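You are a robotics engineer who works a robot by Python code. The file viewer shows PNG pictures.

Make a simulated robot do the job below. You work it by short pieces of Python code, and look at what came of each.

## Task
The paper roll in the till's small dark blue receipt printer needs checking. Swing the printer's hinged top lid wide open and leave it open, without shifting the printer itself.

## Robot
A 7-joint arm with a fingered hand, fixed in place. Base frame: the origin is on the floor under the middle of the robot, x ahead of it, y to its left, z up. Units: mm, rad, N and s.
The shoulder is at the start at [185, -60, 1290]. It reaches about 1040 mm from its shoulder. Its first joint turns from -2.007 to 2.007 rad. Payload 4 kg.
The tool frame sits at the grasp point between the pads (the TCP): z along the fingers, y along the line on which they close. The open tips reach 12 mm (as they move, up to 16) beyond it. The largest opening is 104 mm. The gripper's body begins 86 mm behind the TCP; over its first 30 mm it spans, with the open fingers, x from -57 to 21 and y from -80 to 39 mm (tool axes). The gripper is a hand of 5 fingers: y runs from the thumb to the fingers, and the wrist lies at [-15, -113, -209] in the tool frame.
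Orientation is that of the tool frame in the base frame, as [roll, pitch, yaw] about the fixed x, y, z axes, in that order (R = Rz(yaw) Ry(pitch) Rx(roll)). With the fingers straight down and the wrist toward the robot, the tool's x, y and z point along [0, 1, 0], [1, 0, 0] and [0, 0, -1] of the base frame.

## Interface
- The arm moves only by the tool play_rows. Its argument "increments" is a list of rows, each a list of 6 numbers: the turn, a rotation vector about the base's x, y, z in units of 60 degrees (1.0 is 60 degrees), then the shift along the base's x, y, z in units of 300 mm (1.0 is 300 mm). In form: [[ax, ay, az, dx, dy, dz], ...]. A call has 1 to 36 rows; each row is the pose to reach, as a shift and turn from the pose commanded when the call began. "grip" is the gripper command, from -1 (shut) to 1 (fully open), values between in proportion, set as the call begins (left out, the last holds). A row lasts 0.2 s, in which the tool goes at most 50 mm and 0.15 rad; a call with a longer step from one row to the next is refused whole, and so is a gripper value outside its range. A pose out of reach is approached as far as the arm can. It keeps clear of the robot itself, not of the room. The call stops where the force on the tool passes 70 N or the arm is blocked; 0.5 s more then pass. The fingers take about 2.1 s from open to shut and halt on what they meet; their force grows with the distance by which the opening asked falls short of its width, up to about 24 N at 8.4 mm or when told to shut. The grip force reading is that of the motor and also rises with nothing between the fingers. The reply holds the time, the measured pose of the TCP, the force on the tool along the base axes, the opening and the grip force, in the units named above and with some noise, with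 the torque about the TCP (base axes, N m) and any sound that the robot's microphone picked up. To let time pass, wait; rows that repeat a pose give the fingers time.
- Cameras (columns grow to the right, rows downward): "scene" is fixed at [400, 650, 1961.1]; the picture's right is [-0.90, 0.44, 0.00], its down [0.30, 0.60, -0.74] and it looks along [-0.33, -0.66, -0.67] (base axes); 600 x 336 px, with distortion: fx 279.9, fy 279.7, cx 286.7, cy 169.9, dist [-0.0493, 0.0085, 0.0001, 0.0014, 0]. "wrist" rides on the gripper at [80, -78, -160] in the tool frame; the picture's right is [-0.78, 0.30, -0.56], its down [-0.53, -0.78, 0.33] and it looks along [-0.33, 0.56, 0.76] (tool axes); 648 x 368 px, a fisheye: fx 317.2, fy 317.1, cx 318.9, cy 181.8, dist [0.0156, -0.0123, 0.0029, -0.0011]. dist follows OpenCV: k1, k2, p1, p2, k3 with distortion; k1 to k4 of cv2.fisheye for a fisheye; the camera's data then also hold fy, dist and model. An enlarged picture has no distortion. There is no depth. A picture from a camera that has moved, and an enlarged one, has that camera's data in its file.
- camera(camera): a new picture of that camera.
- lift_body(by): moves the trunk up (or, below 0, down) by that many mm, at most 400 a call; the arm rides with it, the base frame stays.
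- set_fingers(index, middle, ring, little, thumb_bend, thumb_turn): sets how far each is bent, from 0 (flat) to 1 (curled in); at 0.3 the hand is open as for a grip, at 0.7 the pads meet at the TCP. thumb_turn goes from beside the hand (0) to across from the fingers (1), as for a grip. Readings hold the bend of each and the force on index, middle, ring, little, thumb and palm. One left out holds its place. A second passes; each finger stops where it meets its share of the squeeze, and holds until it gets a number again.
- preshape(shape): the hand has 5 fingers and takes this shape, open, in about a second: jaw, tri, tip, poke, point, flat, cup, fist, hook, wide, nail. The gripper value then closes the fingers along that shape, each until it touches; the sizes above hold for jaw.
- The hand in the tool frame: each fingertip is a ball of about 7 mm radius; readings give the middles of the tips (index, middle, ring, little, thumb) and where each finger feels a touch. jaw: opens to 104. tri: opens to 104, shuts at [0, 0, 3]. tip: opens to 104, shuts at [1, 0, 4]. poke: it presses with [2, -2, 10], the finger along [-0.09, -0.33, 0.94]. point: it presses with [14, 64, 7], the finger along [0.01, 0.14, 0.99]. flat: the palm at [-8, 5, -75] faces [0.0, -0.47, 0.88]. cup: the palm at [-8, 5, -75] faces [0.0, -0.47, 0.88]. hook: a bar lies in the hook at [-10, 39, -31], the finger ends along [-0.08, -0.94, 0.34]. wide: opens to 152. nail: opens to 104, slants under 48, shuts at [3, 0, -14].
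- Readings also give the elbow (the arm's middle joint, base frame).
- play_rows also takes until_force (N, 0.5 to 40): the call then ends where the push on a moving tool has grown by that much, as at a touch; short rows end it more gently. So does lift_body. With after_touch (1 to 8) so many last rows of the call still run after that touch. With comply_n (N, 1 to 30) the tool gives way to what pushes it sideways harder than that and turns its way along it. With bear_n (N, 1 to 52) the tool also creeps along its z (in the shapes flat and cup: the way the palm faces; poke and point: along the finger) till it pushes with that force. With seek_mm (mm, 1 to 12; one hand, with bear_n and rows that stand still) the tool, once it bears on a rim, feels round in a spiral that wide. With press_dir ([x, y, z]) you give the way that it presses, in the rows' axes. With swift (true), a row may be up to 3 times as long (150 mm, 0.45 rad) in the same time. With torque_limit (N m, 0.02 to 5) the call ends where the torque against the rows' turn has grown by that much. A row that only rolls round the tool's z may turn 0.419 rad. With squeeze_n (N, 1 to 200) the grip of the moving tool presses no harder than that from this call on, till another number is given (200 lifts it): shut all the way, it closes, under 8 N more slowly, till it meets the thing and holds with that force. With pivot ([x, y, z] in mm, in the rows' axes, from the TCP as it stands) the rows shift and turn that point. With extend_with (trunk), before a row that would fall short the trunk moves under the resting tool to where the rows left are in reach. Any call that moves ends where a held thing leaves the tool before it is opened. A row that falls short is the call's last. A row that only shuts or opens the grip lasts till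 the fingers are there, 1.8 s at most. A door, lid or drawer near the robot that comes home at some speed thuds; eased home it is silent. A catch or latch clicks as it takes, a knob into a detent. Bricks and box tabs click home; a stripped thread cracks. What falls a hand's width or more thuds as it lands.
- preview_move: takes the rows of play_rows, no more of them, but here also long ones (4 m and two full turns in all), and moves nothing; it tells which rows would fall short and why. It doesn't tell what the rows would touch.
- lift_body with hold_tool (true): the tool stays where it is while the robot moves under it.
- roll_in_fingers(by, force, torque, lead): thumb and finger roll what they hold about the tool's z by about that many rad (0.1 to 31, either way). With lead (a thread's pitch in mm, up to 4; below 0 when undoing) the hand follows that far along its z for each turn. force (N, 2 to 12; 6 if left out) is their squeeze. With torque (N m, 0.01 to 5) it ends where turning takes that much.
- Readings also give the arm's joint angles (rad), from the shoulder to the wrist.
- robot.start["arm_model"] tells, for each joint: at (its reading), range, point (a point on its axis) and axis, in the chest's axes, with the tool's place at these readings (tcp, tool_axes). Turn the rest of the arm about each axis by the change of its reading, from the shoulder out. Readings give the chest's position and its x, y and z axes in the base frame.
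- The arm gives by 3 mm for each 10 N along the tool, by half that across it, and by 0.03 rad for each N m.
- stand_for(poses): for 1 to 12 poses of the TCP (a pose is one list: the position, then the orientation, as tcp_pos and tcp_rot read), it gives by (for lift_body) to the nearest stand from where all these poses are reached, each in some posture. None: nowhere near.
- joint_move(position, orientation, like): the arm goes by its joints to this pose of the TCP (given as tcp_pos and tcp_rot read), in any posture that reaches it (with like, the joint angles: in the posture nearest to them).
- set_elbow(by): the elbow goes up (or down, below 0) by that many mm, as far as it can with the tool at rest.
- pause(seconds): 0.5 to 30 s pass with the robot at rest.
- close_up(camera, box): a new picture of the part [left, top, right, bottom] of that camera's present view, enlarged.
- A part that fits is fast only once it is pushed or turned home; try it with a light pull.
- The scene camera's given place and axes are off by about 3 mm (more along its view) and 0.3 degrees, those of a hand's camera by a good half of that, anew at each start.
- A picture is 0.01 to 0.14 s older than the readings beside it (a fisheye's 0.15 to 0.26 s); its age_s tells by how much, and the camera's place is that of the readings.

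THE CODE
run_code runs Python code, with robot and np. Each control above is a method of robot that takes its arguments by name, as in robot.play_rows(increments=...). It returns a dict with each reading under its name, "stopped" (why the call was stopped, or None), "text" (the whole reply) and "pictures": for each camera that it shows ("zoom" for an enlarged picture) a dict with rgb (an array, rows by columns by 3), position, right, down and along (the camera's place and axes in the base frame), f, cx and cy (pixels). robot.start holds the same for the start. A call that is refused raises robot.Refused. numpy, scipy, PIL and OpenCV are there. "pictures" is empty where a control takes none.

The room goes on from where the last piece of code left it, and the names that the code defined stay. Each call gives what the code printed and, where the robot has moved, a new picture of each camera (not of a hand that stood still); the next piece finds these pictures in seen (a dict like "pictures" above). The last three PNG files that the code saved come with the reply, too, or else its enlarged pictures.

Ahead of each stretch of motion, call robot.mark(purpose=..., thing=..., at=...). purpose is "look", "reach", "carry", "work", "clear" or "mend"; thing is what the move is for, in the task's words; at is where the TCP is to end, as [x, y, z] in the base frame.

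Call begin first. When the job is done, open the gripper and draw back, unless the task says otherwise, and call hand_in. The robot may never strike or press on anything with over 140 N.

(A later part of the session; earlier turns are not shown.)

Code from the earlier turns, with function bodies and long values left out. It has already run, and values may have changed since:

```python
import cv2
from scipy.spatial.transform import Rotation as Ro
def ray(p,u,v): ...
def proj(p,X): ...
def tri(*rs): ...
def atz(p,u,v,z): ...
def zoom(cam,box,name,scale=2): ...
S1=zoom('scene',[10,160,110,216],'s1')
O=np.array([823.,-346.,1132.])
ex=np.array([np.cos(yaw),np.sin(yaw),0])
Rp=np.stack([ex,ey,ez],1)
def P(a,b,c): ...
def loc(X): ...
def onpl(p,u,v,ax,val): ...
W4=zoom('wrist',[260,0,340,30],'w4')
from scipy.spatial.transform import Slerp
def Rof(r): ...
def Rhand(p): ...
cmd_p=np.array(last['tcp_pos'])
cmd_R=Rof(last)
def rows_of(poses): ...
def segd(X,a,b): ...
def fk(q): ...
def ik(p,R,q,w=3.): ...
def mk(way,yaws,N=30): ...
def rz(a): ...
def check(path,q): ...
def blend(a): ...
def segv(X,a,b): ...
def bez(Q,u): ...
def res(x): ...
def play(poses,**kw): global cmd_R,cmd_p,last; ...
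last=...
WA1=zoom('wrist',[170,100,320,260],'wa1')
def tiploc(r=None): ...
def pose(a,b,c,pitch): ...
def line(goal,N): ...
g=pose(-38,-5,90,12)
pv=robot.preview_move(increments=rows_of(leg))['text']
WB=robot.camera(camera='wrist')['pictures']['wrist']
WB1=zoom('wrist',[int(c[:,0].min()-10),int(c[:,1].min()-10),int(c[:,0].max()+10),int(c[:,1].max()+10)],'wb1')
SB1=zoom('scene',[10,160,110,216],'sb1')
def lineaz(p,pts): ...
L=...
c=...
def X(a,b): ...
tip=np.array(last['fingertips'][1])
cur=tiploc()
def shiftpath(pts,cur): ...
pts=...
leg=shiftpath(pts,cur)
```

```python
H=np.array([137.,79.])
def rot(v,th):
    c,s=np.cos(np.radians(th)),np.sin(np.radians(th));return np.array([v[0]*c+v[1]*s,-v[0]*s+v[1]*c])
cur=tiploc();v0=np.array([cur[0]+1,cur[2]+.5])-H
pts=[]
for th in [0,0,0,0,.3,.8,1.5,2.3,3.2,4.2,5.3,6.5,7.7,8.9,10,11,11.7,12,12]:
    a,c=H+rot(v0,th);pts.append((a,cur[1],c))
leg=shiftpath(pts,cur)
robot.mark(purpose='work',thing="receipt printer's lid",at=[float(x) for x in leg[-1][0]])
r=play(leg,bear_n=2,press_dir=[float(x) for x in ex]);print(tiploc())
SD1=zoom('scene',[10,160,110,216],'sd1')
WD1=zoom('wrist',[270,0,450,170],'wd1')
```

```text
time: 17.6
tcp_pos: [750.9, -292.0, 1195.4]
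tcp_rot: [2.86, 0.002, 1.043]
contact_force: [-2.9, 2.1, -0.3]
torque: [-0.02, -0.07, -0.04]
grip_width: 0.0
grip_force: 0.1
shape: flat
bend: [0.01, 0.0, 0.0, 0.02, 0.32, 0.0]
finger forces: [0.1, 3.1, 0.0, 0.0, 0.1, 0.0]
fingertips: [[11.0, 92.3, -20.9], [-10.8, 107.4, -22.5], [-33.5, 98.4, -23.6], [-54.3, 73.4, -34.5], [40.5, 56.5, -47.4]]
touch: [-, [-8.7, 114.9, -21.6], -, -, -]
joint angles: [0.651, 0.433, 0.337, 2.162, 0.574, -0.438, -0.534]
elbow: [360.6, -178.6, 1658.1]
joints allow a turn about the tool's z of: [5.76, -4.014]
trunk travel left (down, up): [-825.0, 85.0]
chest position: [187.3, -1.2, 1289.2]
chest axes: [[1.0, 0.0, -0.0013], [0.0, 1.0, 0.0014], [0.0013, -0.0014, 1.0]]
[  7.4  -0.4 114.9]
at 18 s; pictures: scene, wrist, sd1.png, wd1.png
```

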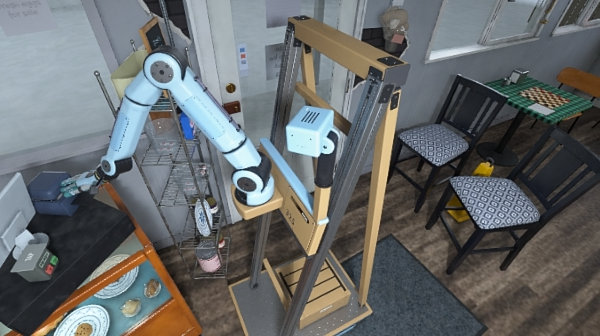

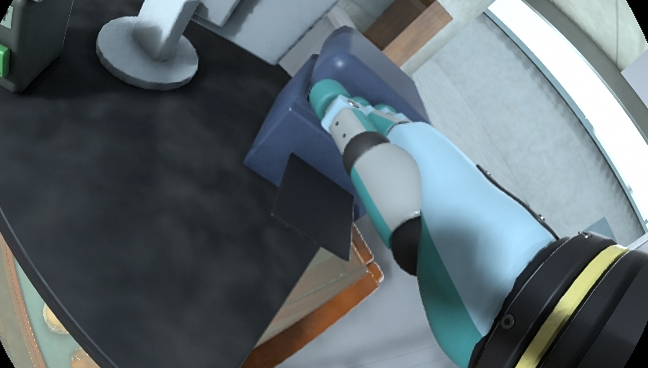

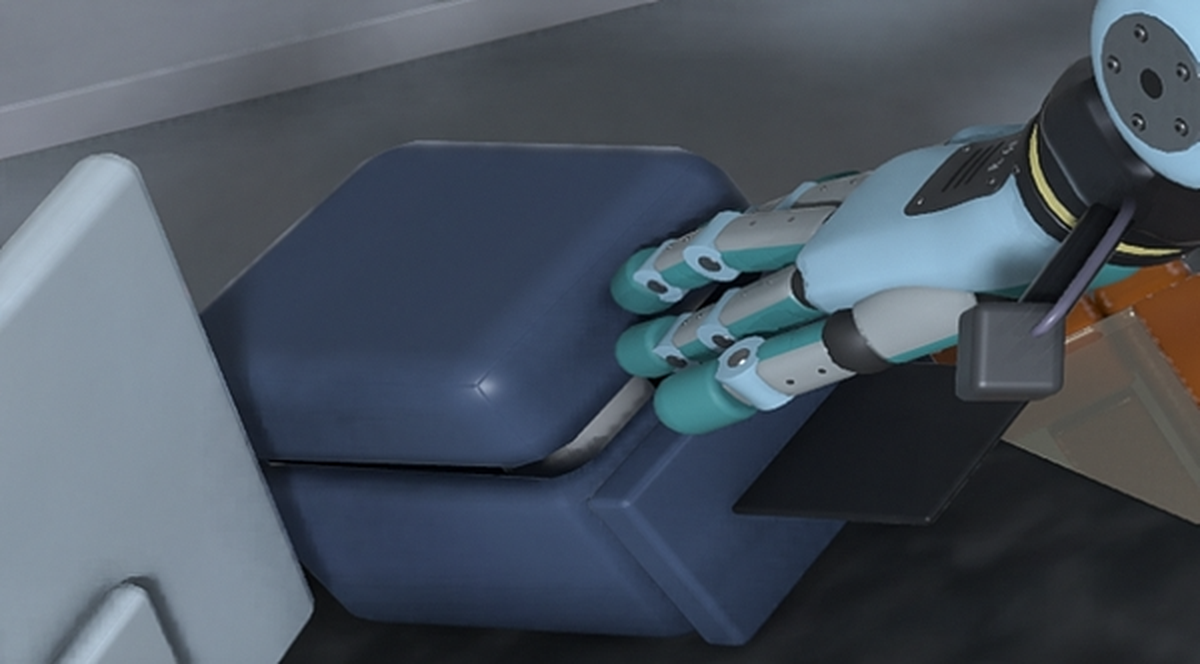

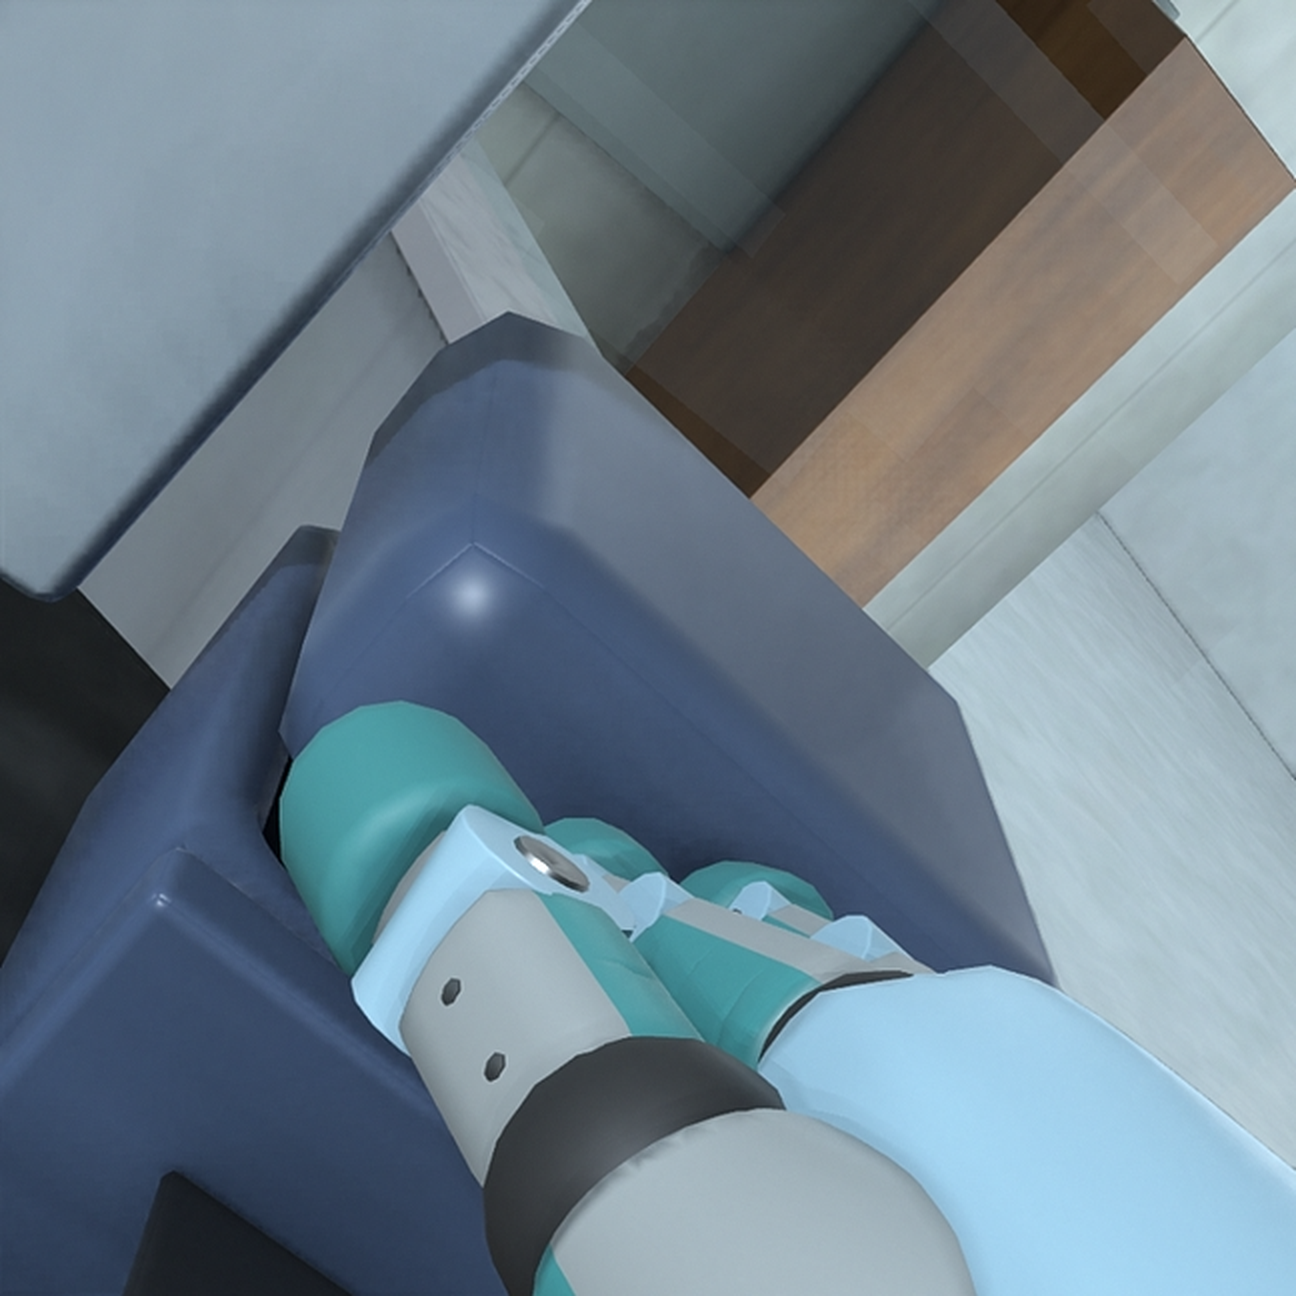

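```python
def Rh2(p,roll):
    return Ro.from_rotvec(ex*np.radians(roll)).as_matrix()@Rhand(p)
def tpath(pts):
    # pts: (a,b,c,pitch,roll) for the middle fingertip, relative to where it is measured now
    off=(cmd_p+cmd_R@tip)-P(*tiploc())
    return [(P(a,b,c)+off-Rh2(p,ro)@tip,Rh2(p,ro)) for a,b,c,p,ro in pts]
tip=np.array(last['fingertips'][1])
leg=tpath([(4.5,0,114.5,12,0),(1.5,0,111,13,.5),(0,0,104,14,1.5),(0,0,96,15,2.5),(1,0,89.5,16,3.5),(2.5,0,86,16,4),(4,0,85,16,4)])
robot.mark(purpose='mend',thing="receipt printer's lid",at=[float(x) for x in leg[-1][0]])
r=play(leg);print(tiploc())
for f in last['fingertips']: print(loc(np.array(last['tcp_pos'])+Rof(last)@f))
SE1=zoom('scene',[10,160,110,216],'se1')
WE1=zoom('wrist',[270,0,450,170],'we1')
```

```text
time: 19.6
tcp_pos: [747.5, -288.0, 1173.9]
tcp_rot: [2.929, -0.066, 1.046]
contact_force: [-1.4, -0.1, 1.9]
torque: [-0.16, -0.21, 0.0]
grip_width: 0.0
grip_force: 0.0
shape: flat
bend: [0.01, 0.0, 0.0, 0.01, 0.32, 0.0]
finger forces: [0.0, 1.4, 0.6, 0.0, 0.1, 0.1]
fingertips: [[11.0, 92.3, -20.9], [-10.2, 107.3, -21.2], [-33.5, 98.4, -23.6], [-54.8, 73.8, -33.9], [40.5, 56.5, -47.4]]
touch: [-, [-10.1, 106.3, -15.0], [-33.1, 98.5, -18.7], -, -]
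joint angles: [0.71, 0.469, 0.379, 2.155, 0.518, -0.375, -0.466]
elbow: [365.8, -195.2, 1651.5]
joints allow a turn about the tool's z of: [5.76, -4.014]
trunk travel left (down, up): [-825.0, 85.0]
chest position: [187.2, -1.3, 1289.2]
chest axes: [[1.0, 0.0, -0.0013], [0.0, 1.0, 0.0015], [0.0013, -0.0015, 1.0]]
[ 6.  -0.7 84.5]
[-8.6 20.7 82.4]
[ 6.  -0.7 84.5]
[ -3.2 -23.9  83.4]
[-29.5 -45.5  86.9]
[-49.1  49.  102.7]
at 20 s; pictures: scene, wrist, se1.png, we1.png
```

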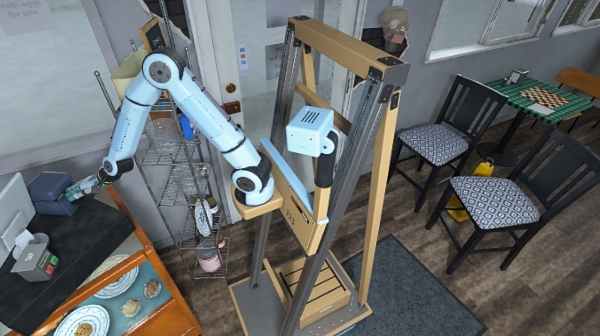

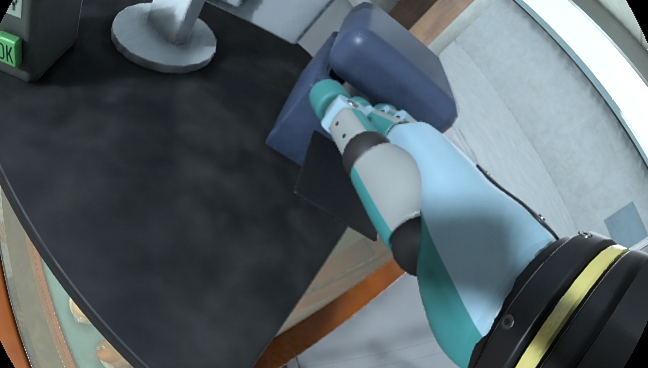

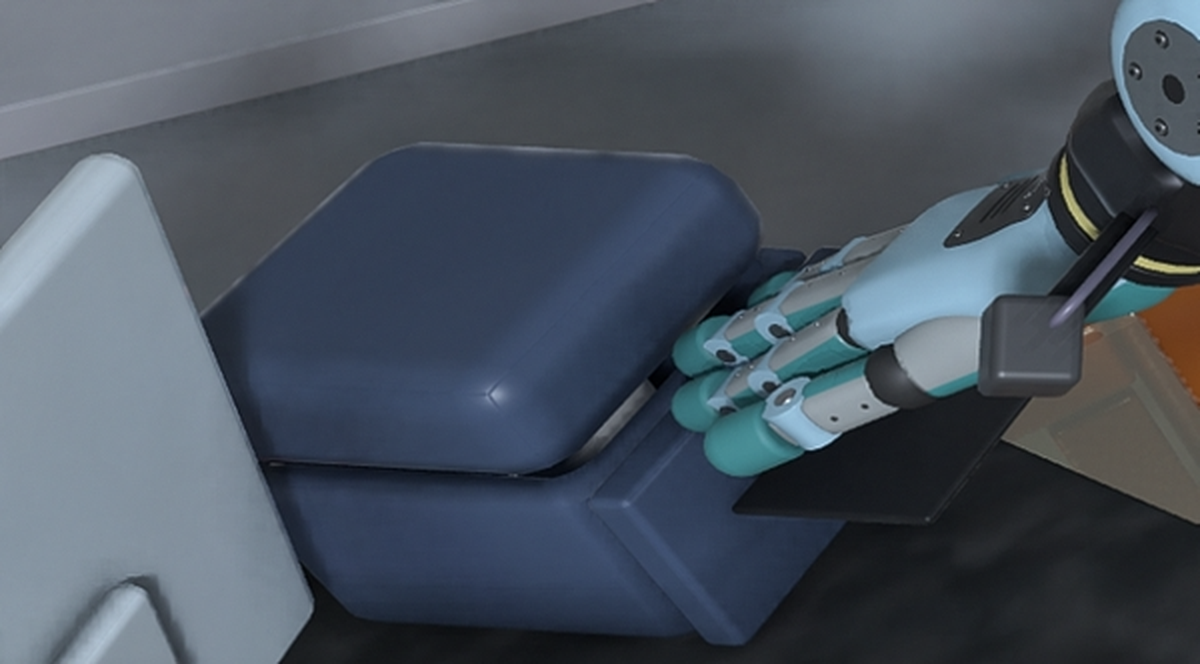

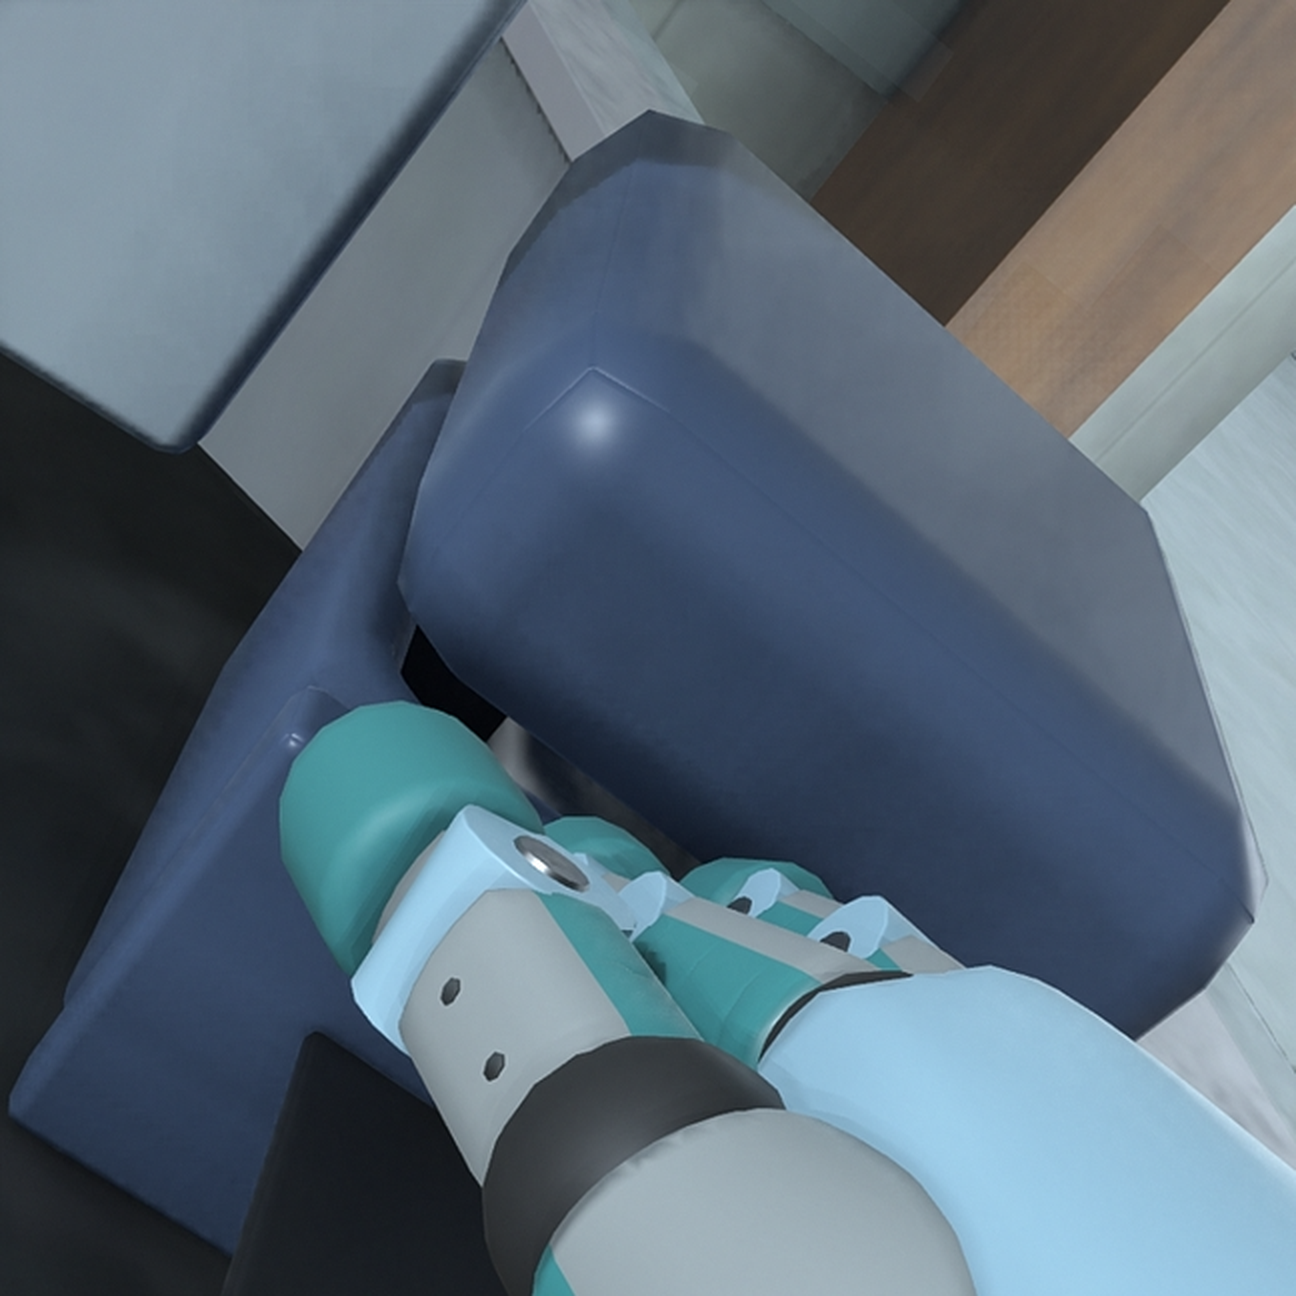

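```python
cur=tiploc()
leg=shiftpath([cur+[0,0,.7]]+[cur+[.3,0,1.2]]*6,cur)
robot.mark(purpose='mend',thing="receipt printer's lid",at=[float(x) for x in leg[-1][0]+3*ex])
r=play(leg,bear_n=3,press_dir=[float(x) for x in ex]);print(tiploc())
def feel():
    R=Rof(last);p=np.array(last['tcp_pos'])
    print('tips',[loc(p+R@f).tolist() for f in last['fingertips'][:3]])
    print('touch',[None if t is None else loc(p+R@np.array(t,float)).tolist() for t in last.get('touch',[]) if t is None or not isinstance(t,str)])
    print('F',(Rp.T@last['contact_force']).round(2),'T',(Rp.T@last['torque']).round(3),'tcp',loc(p))
feel()
SF1=zoom('scene',[10,160,110,216],'sf1')
WF1=zoom('wrist',[270,0,450,170],'wf1')
```

```text
time: 21.6
tcp_pos: [749.9, -288.2, 1176.7]
tcp_rot: [2.925, -0.065, 1.045]
contact_force: [-2.3, 1.4, 2.9]
mean force: [-1.47, 0.37, 2.11]
torque: [-0.22, -0.31, -0.04]
grip_width: 0.0
grip_force: 0.2
shape: flat
bend: [0.01, 0.01, 0.0, 0.01, 0.32, 0.0]
finger forces: [0.1, 3.8, 0.0, 0.0, 0.1, 0.1]
fingertips: [[11.6, 94.6, -20.6], [-11.1, 105.3, -18.8], [-33.2, 96.9, -23.6], [-54.8, 73.8, -33.9], [40.5, 56.5, -47.4]]
touch: [-, [-9.9, 107.3, -15.1], -, -, -]
joint angles: [0.707, 0.473, 0.377, 2.147, 0.52, -0.377, -0.468]
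elbow: [368.4, -197.2, 1650.5]
joints allow a turn about the tool's z of: [5.76, -4.014]
trunk travel left (down, up): [-825.0, 85.0]
chest position: [187.1, -1.2, 1289.3]
chest axes: [[1.0, 0.0, -0.0012], [0.0, 1.0, 0.0014], [0.0012, -0.0014, 1.0]]
[ 6.6 -0.4 84.9]
tips [[-4.2, 22.3, 85.8], [6.6, -0.4, 84.9], [-2.7, -22.7, 86.3]]
touch [None, [9.3, 0.9, 81.8], None, None, None]
F [-2.69  0.06  2.9 ] T [-0.036 -0.378 -0.04 ] tcp [-92.2  13.5  44.7]
at 22 s; pictures: scene, wrist, sf1.png, wf1.png
```

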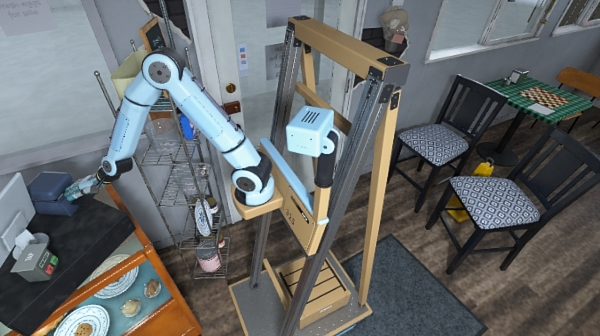

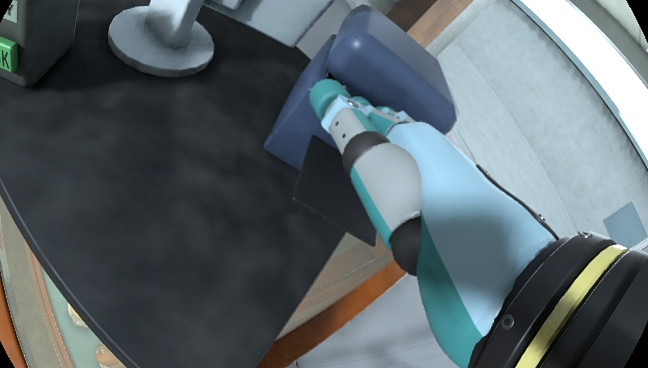

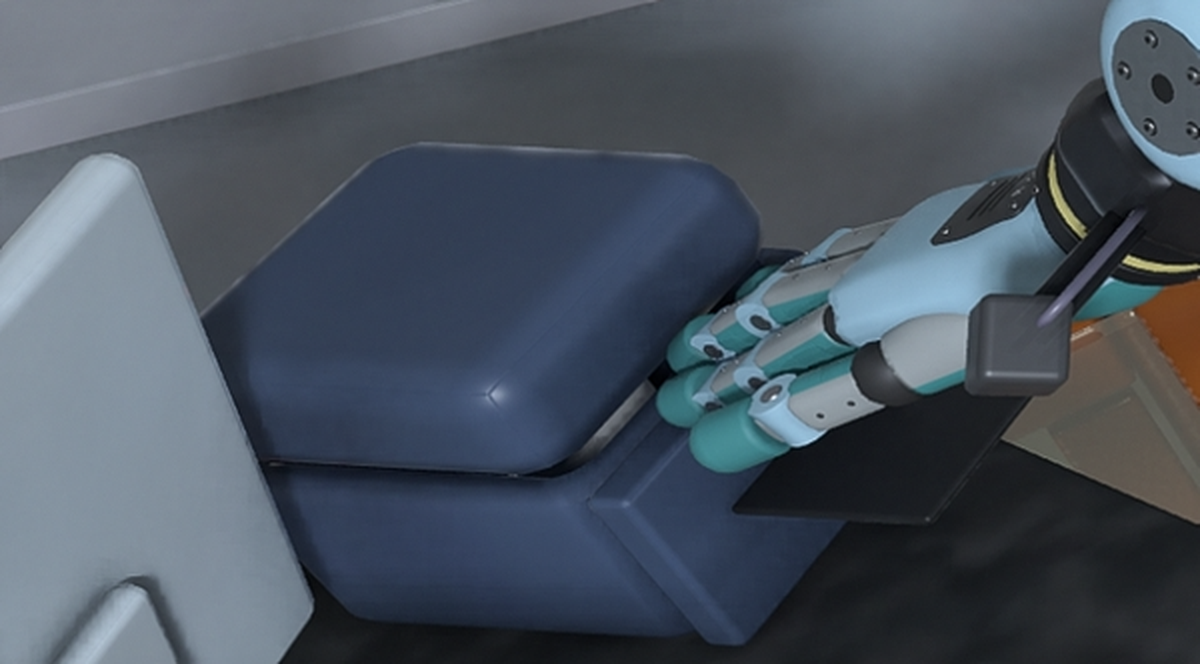

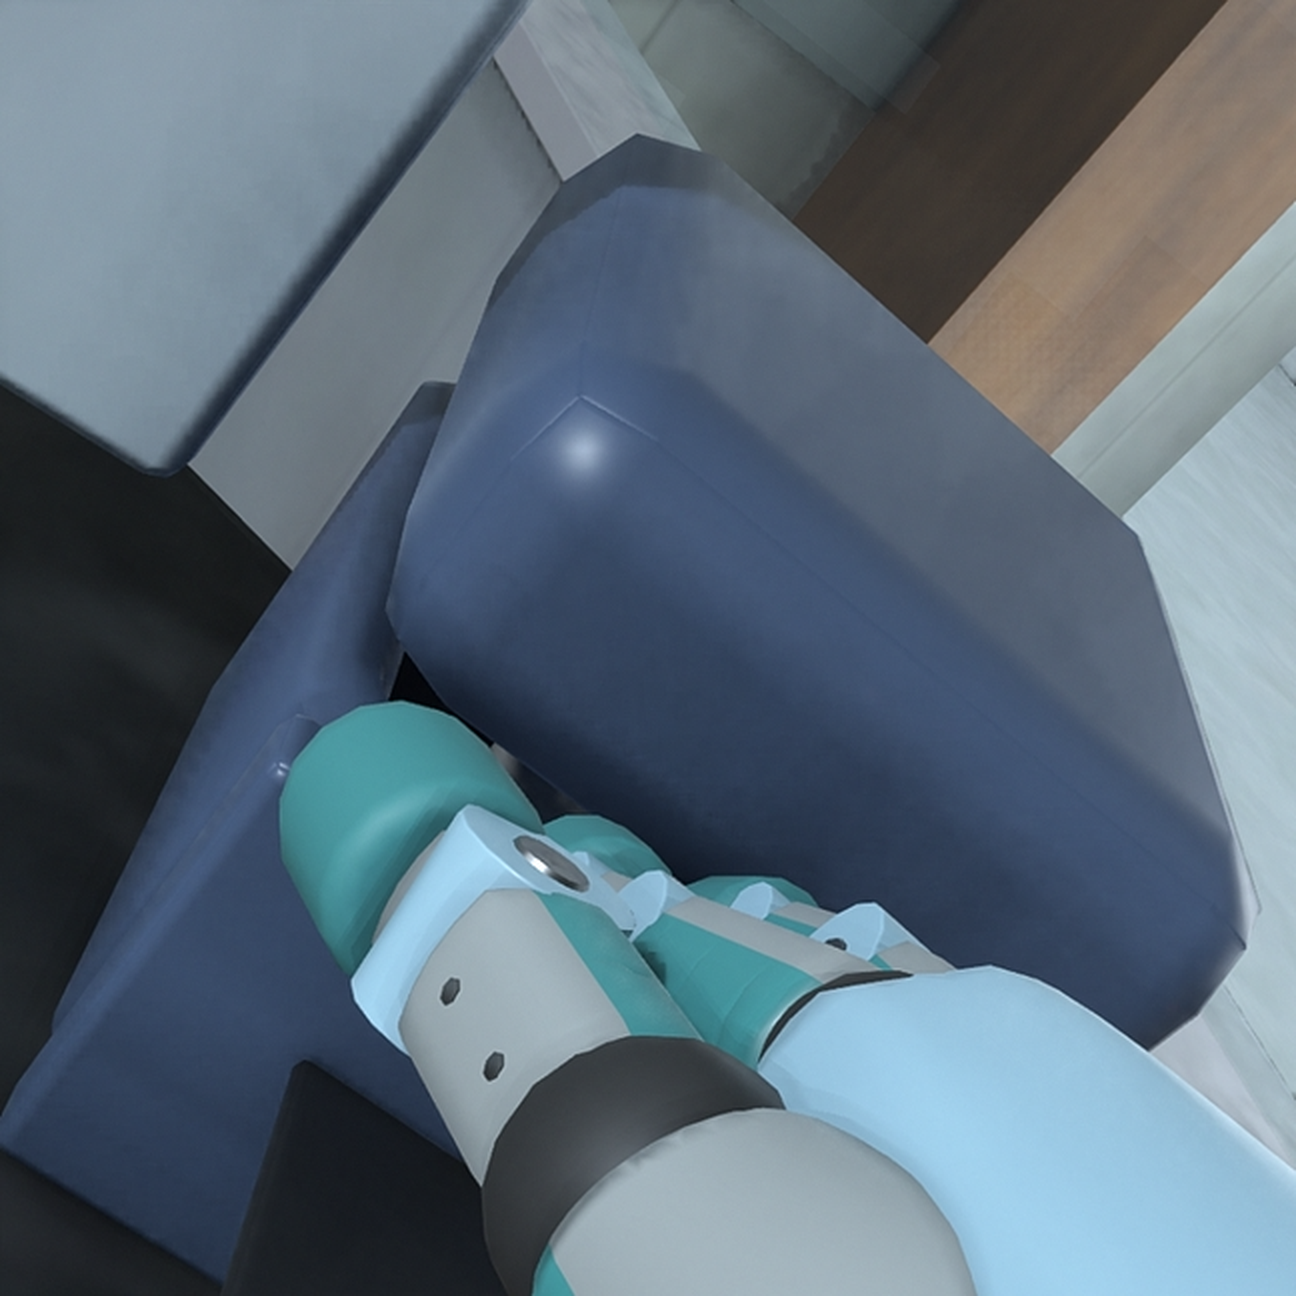

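```python
cur=tiploc()
leg=shiftpath([cur+[0,0,dz] for dz in [.8,1.6,2.4,3.2,4.2,5.5,7,8.5,10,11.5,13,14]],cur)
robot.mark(purpose='work',thing="receipt printer's lid",at=[float(x) for x in leg[-1][0]])
r=play(leg,bear_n=4.5,press_dir=[float(x) for x in ex]);feel()
SG1=zoom('scene',[10,160,110,216],'sg1')
WG1=zoom('wrist',[270,0,450,170],'wg1')
def moved(S):
    a=cv2.cvtColor(S1['rgb'],cv2.COLOR_RGB2GRAY);b=cv2.cvtColor(S['rgb'],cv2.COLOR_RGB2GRAY)
    out=[]
    for (x0,y0,x1,y1) in [(660,590,790,655),(320,570,420,645),(570,480,660,550)]:
        m=cv2.matchTemplate(b[y0-30:y1+8,x0-40:x1+40],a[y0:y1,x0:x1],cv2.TM_CCOEFF_NORMED);_,v,_,l=cv2.minMaxLoc(m);out.append((l[0]-40,l[1]-30,round(v,2)))
    print('printer shift px (3.4 px/mm)',out)
moved(SG1)
```

```text
time: 24.4
tcp_pos: [752.0, -289.6, 1187.2]
tcp_rot: [2.937, -0.068, 1.045]
contact_force: [-3.9, 1.7, -0.8]
torque: [0.02, -0.01, -0.08]
grip_width: 0.0
grip_force: 0.1
shape: flat
bend: [0.01, 0.0, 0.0, 0.01, 0.32, 0.0]
finger forces: [0.1, 4.2, 0.0, 0.1, 0.0, 0.1]
fingertips: [[11.6, 94.6, -20.6], [-11.4, 106.6, -20.1], [-33.2, 96.9, -23.6], [-54.8, 73.8, -33.9], [40.5, 56.5, -47.4]]
touch: [-, [-9.0, 113.7, -19.4], -, -, -]
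joint angles: [0.682, 0.445, 0.346, 2.131, 0.557, -0.323, -0.492]
elbow: [363.1, -189.9, 1653.3]
joints allow a turn about the tool's z of: [5.76, -4.014]
trunk travel left (down, up): [-825.0, 85.0]
chest position: [187.2, -1.2, 1289.2]
chest axes: [[1.0, 0.0, -0.0013], [0.0, 1.0, 0.0014], [0.0013, -0.0014, 1.0]]
tips [[-1.2, 22.0, 95.3], [10.6, -1.1, 95.7], [0.3, -22.9, 95.6]]
touch [None, [17.7, 1.3, 96.6], None, None, None]
F [-4.23 -0.48 -0.8 ] T [ 0.022  0.001 -0.08 ] tcp [-89.7  13.3  55.2]
printer shift px (3.4 px/mm) [(-7, 0, 0.99), (-5, 0, 0.99), (-7, 0, 0.96)]
at 24 s; pictures: scene, wrist, sg1.png, wg1.png
```

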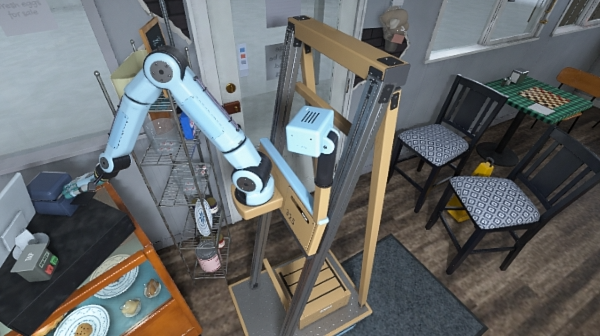

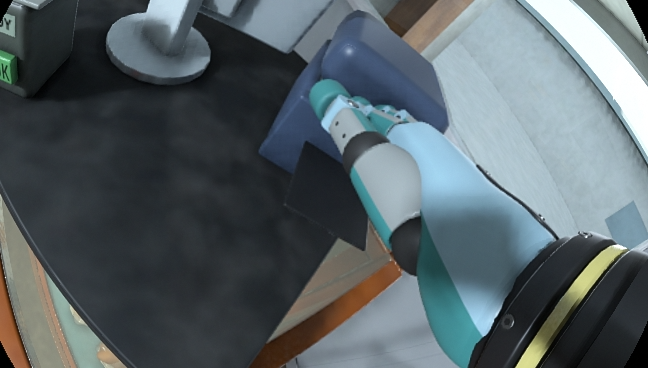

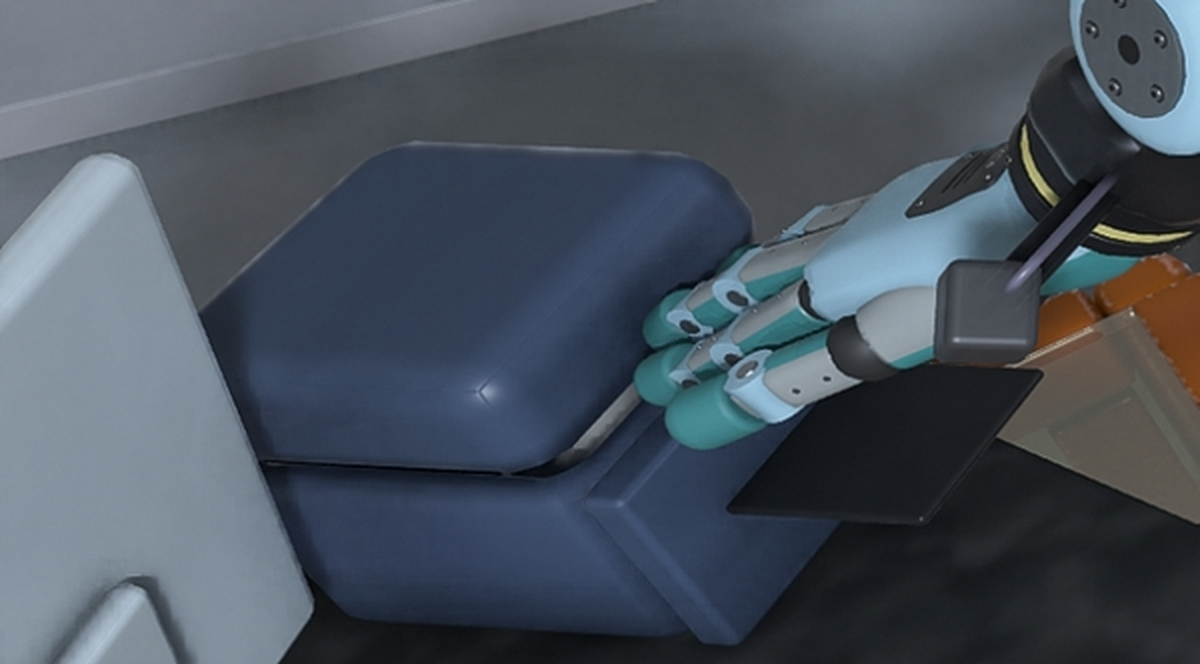

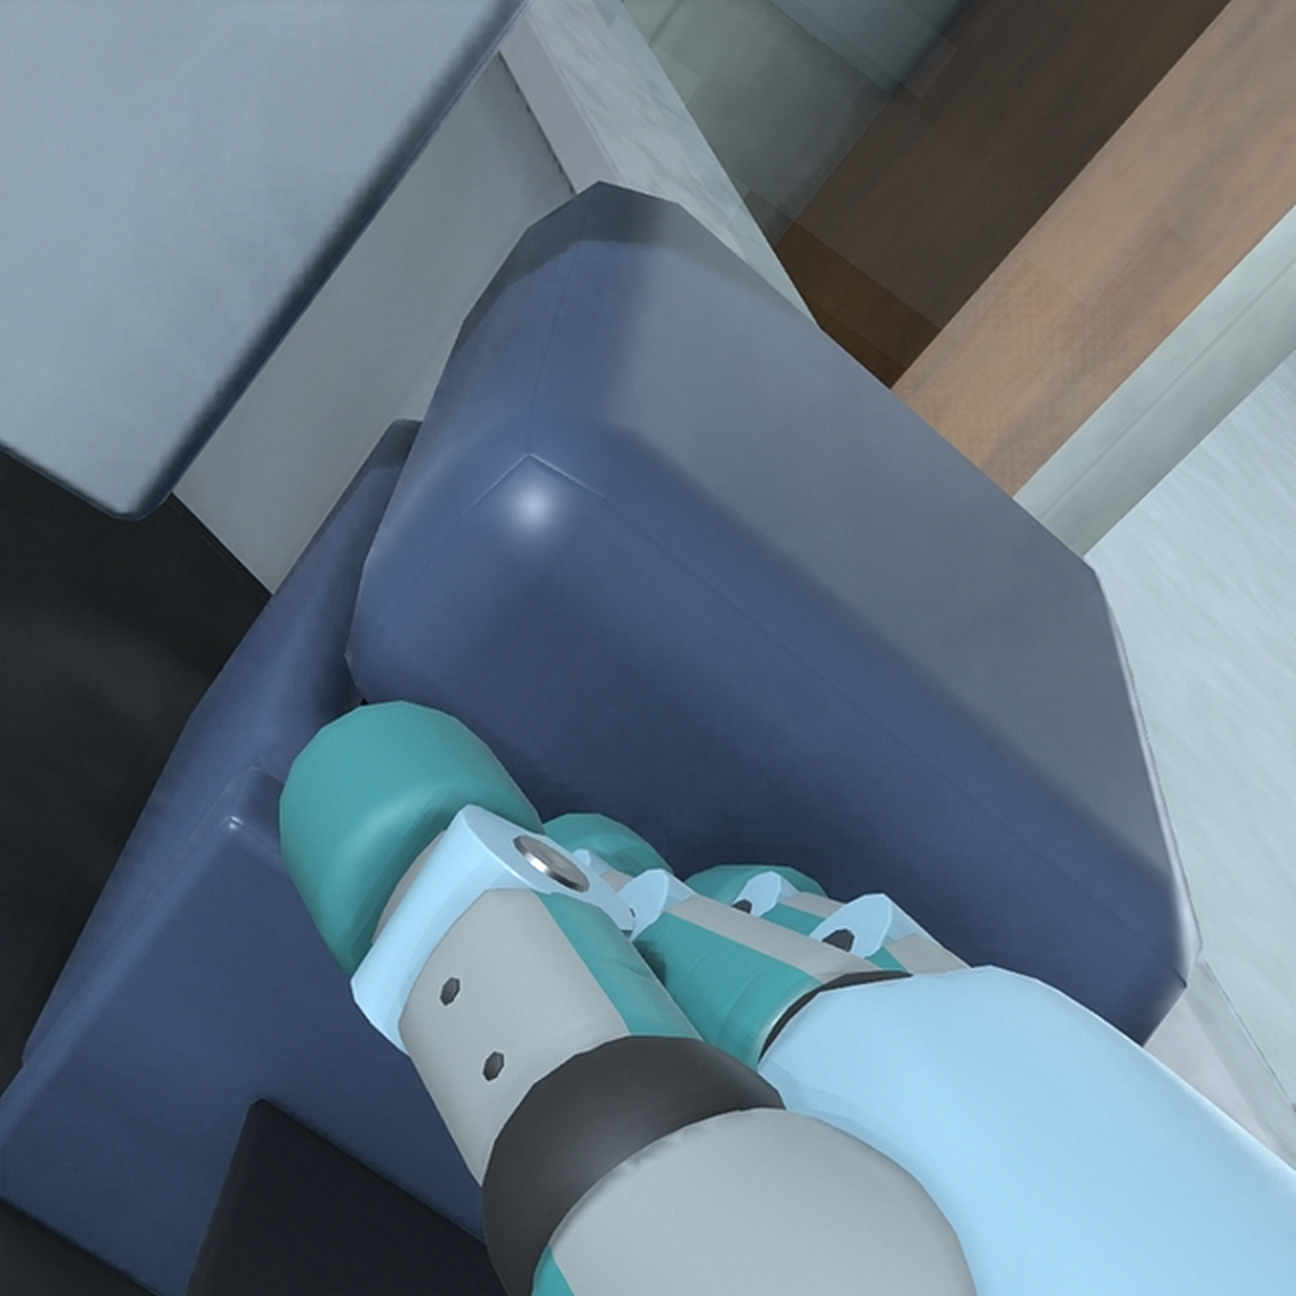

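```python
tip=np.array(last['fingertips'][1])
leg=tpath([(7,-1,95.7,16,4),(1,-1.5,100,15.5,3.5),(-3,-3,114,15,3),(-3,-4.5,135,14,2),(6,-6,158,13,1),(24,-8,177,12.5,.5),(45,-9,188,12,0),(61,-10,192,12,0),(68,-10,193,12,0)])
pv=robot.preview_move(increments=rows_of(leg))['text'];print(pv);assert 'every row' in pv
robot.mark(purpose='mend',thing="receipt printer's lid",at=[float(x) for x in leg[-1][0]])
r=play(leg)
if not r['stopped']:
    last=robot.set_fingers(thumb_bend=.3,thumb_turn=1.);print(last['text'])
    print([loc(np.array(last['tcp_pos'])+Rof(last)@f).tolist() for f in last['fingertips']])
SH1=zoom('scene',[10,160,110,216],'sh1');moved(SH1)
SH2=zoom('scene',[10,125,150,215],'sh2')
```

```text
every row is in reach
fingertips at the last pose, as now bent (base frame): [[878.0, -363.0, 1324.0], [877.0, -388.0, 1327.0], [857.0, -402.0, 1328.0], [825.0, -409.0, 1331.0], [855.0, -315.0, 1339.0]]
time: 26.8
tcp_pos: [797.9, -330.2, 1276.9]
tcp_rot: [2.86, -0.002, 1.05]
contact_force: [0.8, 0.7, 0.4]
torque: [0.0, 0.02, 0.0]
grip_width: 0.0
grip_force: 0.0
shape: flat
bend: [0.01, 0.0, 0.0, 0.01, 0.32, 0.0]
finger forces: [0.0, 0.0, 0.0, 0.0, 0.0, 0.0]
fingertips: [[11.6, 94.6, -20.6], [-9.9, 105.4, -19.3], [-33.2, 96.9, -23.6], [-53.7, 74.2, -33.4], [40.5, 56.5, -47.4]]
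joint angles: [0.419, 0.377, 0.012, 1.923, 0.829, -0.127, -0.757]
elbow: [360.8, -139.2, 1668.0]
joints allow a turn about the tool's z of: [0.175, -3.665]
trunk travel left (down, up): [-825.0, 85.0]
chest position: [187.4, -1.3, 1289.2]
chest axes: [[1.0, 0.0, -0.0015], [0.0, 1.0, 0.0015], [0.0015, -0.0015, 1.0]]
time: 28.2
tcp_pos: [797.9, -330.1, 1276.9]
tcp_rot: [2.859, -0.002, 1.05]
contact_force: [-0.6, 0.5, 0.2]
mean force: [-0.17, -0.09, 0.08]
torque: [0.0, -0.04, 0.0]
grip_width: 115.4
grip_force: 0.0
shape: fingers
bend: [0.01, 0.0, 0.0, 0.01, 0.32, 0.38]
finger forces: [0.0, 0.0, 0.1, 0.0, 0.0, 0.1]
fingertips: [[11.6, 94.6, -20.6], [-9.9, 105.4, -19.3], [-33.2, 96.9, -23.6], [-53.7, 74.2, -33.4], [78.1, -17.5, -21.8]]
joint angles: [0.421, 0.377, 0.016, 1.925, 0.827, -0.129, -0.757]
elbow: [360.8, -139.2, 1668.0]
trunk travel left (down, up): [-825.0, 85.0]
chest position: [187.4, -1.3, 1289.2]
chest axes: [[1.0, 0.0, -0.0014], [0.0, 1.0, 0.0015], [0.0014, -0.0015, 1.0]]
[[55.4, 13.0, 191.1], [66.2, -8.5, 192.8], [56.9, -31.8, 194.5], [32.4, -52.4, 197.6], [-52.8, 79.2, 161.1]]
printer shift px (3.4 px/mm) [(-7, 0, 0.99), (-5, 0, 0.99), (-7, 0, 0.97)]
at 28 s; pictures: scene, wrist, sh1.png, sh2.png
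```

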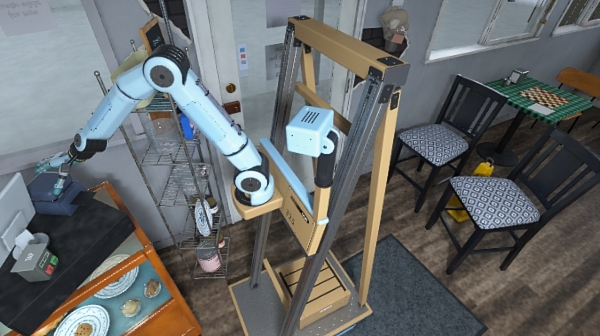

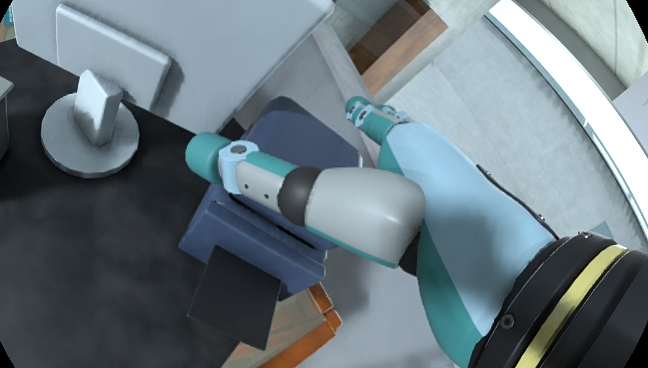

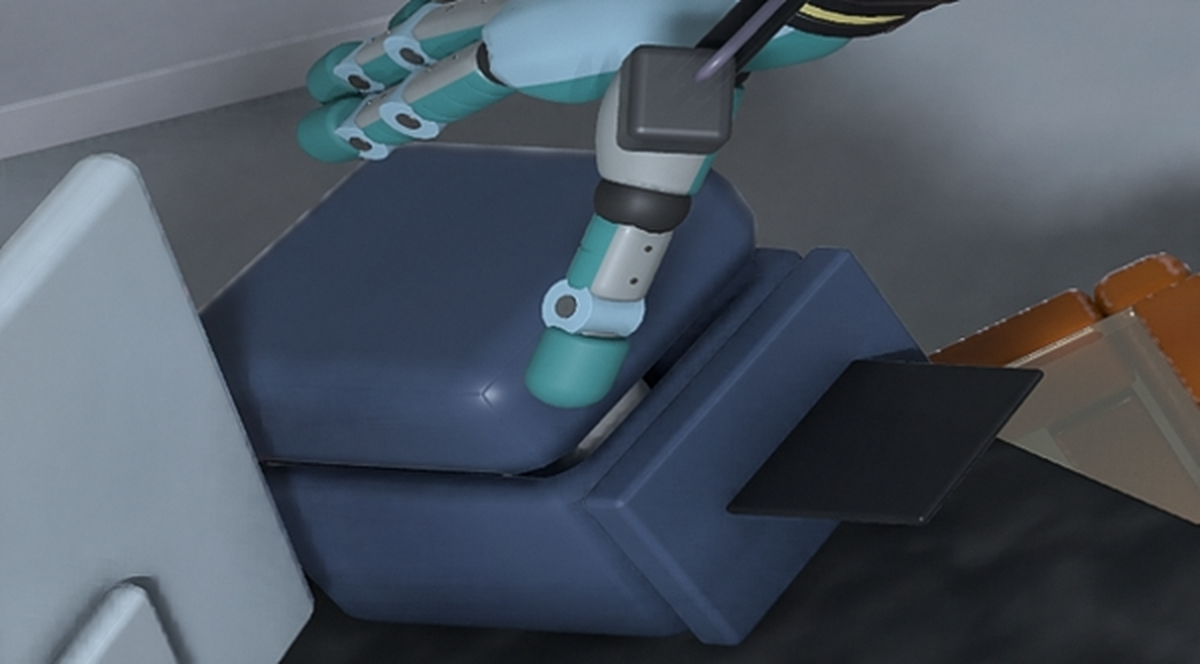

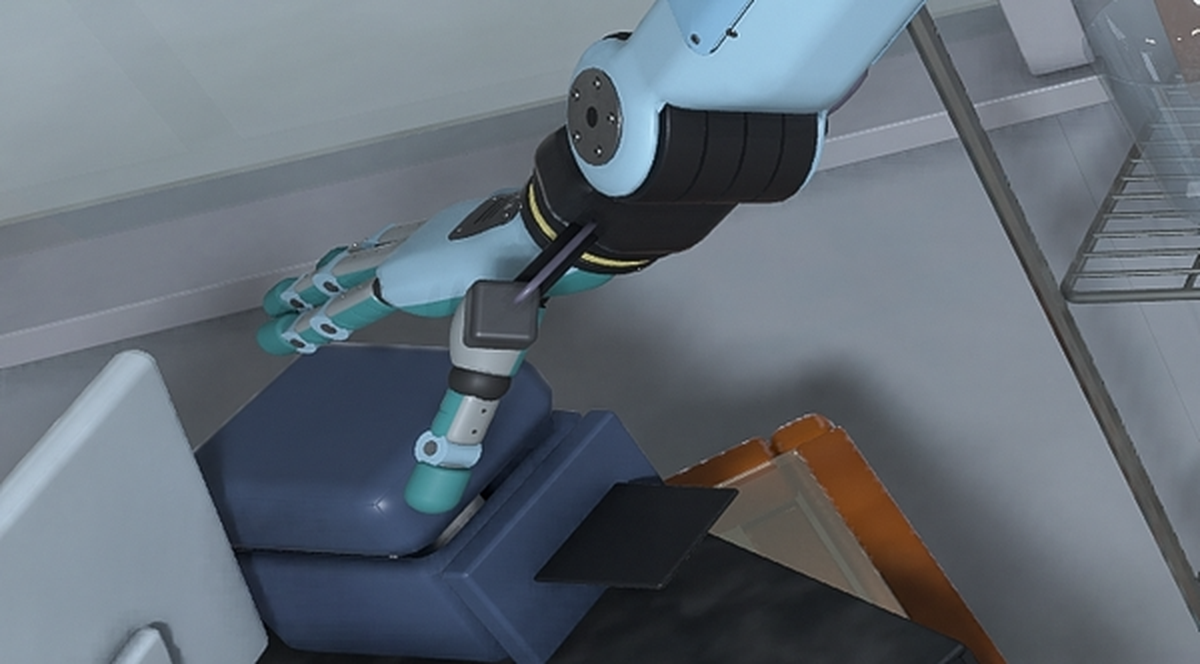

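```python
g=(cmd_p+Rp@[52,0,-3],cmd_R)
t=(np.arange(1,11)/10);leg=[(cmd_p+(g[0]-cmd_p)*x*x*(3-2*x),cmd_R) for x in t]
robot.mark(purpose='reach',thing="receipt printer's lid",at=[float(x) for x in g[0]])
r=play(leg)
print([loc(np.array(last['tcp_pos'])+Rof(last)@f).tolist() for f in last['fingertips']])
SI2=zoom('scene',[10,135,130,215],'si2')
WI1=zoom('wrist',[150,120,400,368],'wi1')
```

```text
time: 30.8
tcp_pos: [844.2, -356.4, 1275.0]
tcp_rot: [2.859, -0.002, 1.05]
contact_force: [0.9, -0.3, -0.7]
torque: [-0.01, -0.02, -0.05]
grip_width: 141.4
grip_force: 0.0
shape: fingers
bend: [0.0, 0.0, 0.0, 0.01, 0.31, 1.0]
finger forces: [0.1, 0.1, 0.0, 0.0, 0.1, 0.0]
fingertips: [[10.9, 94.3, -22.4], [-9.9, 105.4, -19.3], [-33.2, 96.9, -23.6], [-53.5, 75.3, -33.6], [-0.2, -59.7, 0.3]]
joint angles: [0.312, 0.485, -0.141, 1.758, 0.885, -0.035, -0.782]
elbow: [403.9, -138.2, 1645.2]
joints allow a turn about the tool's z of: [0.0, -2.967]
trunk travel left (down, up): [-825.0, 85.0]
chest position: [187.5, -1.3, 1289.2]
chest axes: [[1.0, 0.0, -0.0015], [0.0, 1.0, 0.0015], [0.0015, -0.0015, 1.0]]
[[107.8, 12.6, 190.8], [119.4, -8.1, 190.9], [110.1, -31.5, 192.6], [86.7, -51.8, 196.2], [-33.7, 1.3, 126.1]]
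at 31 s; pictures: scene, wrist, si2.png, wi1.png
```

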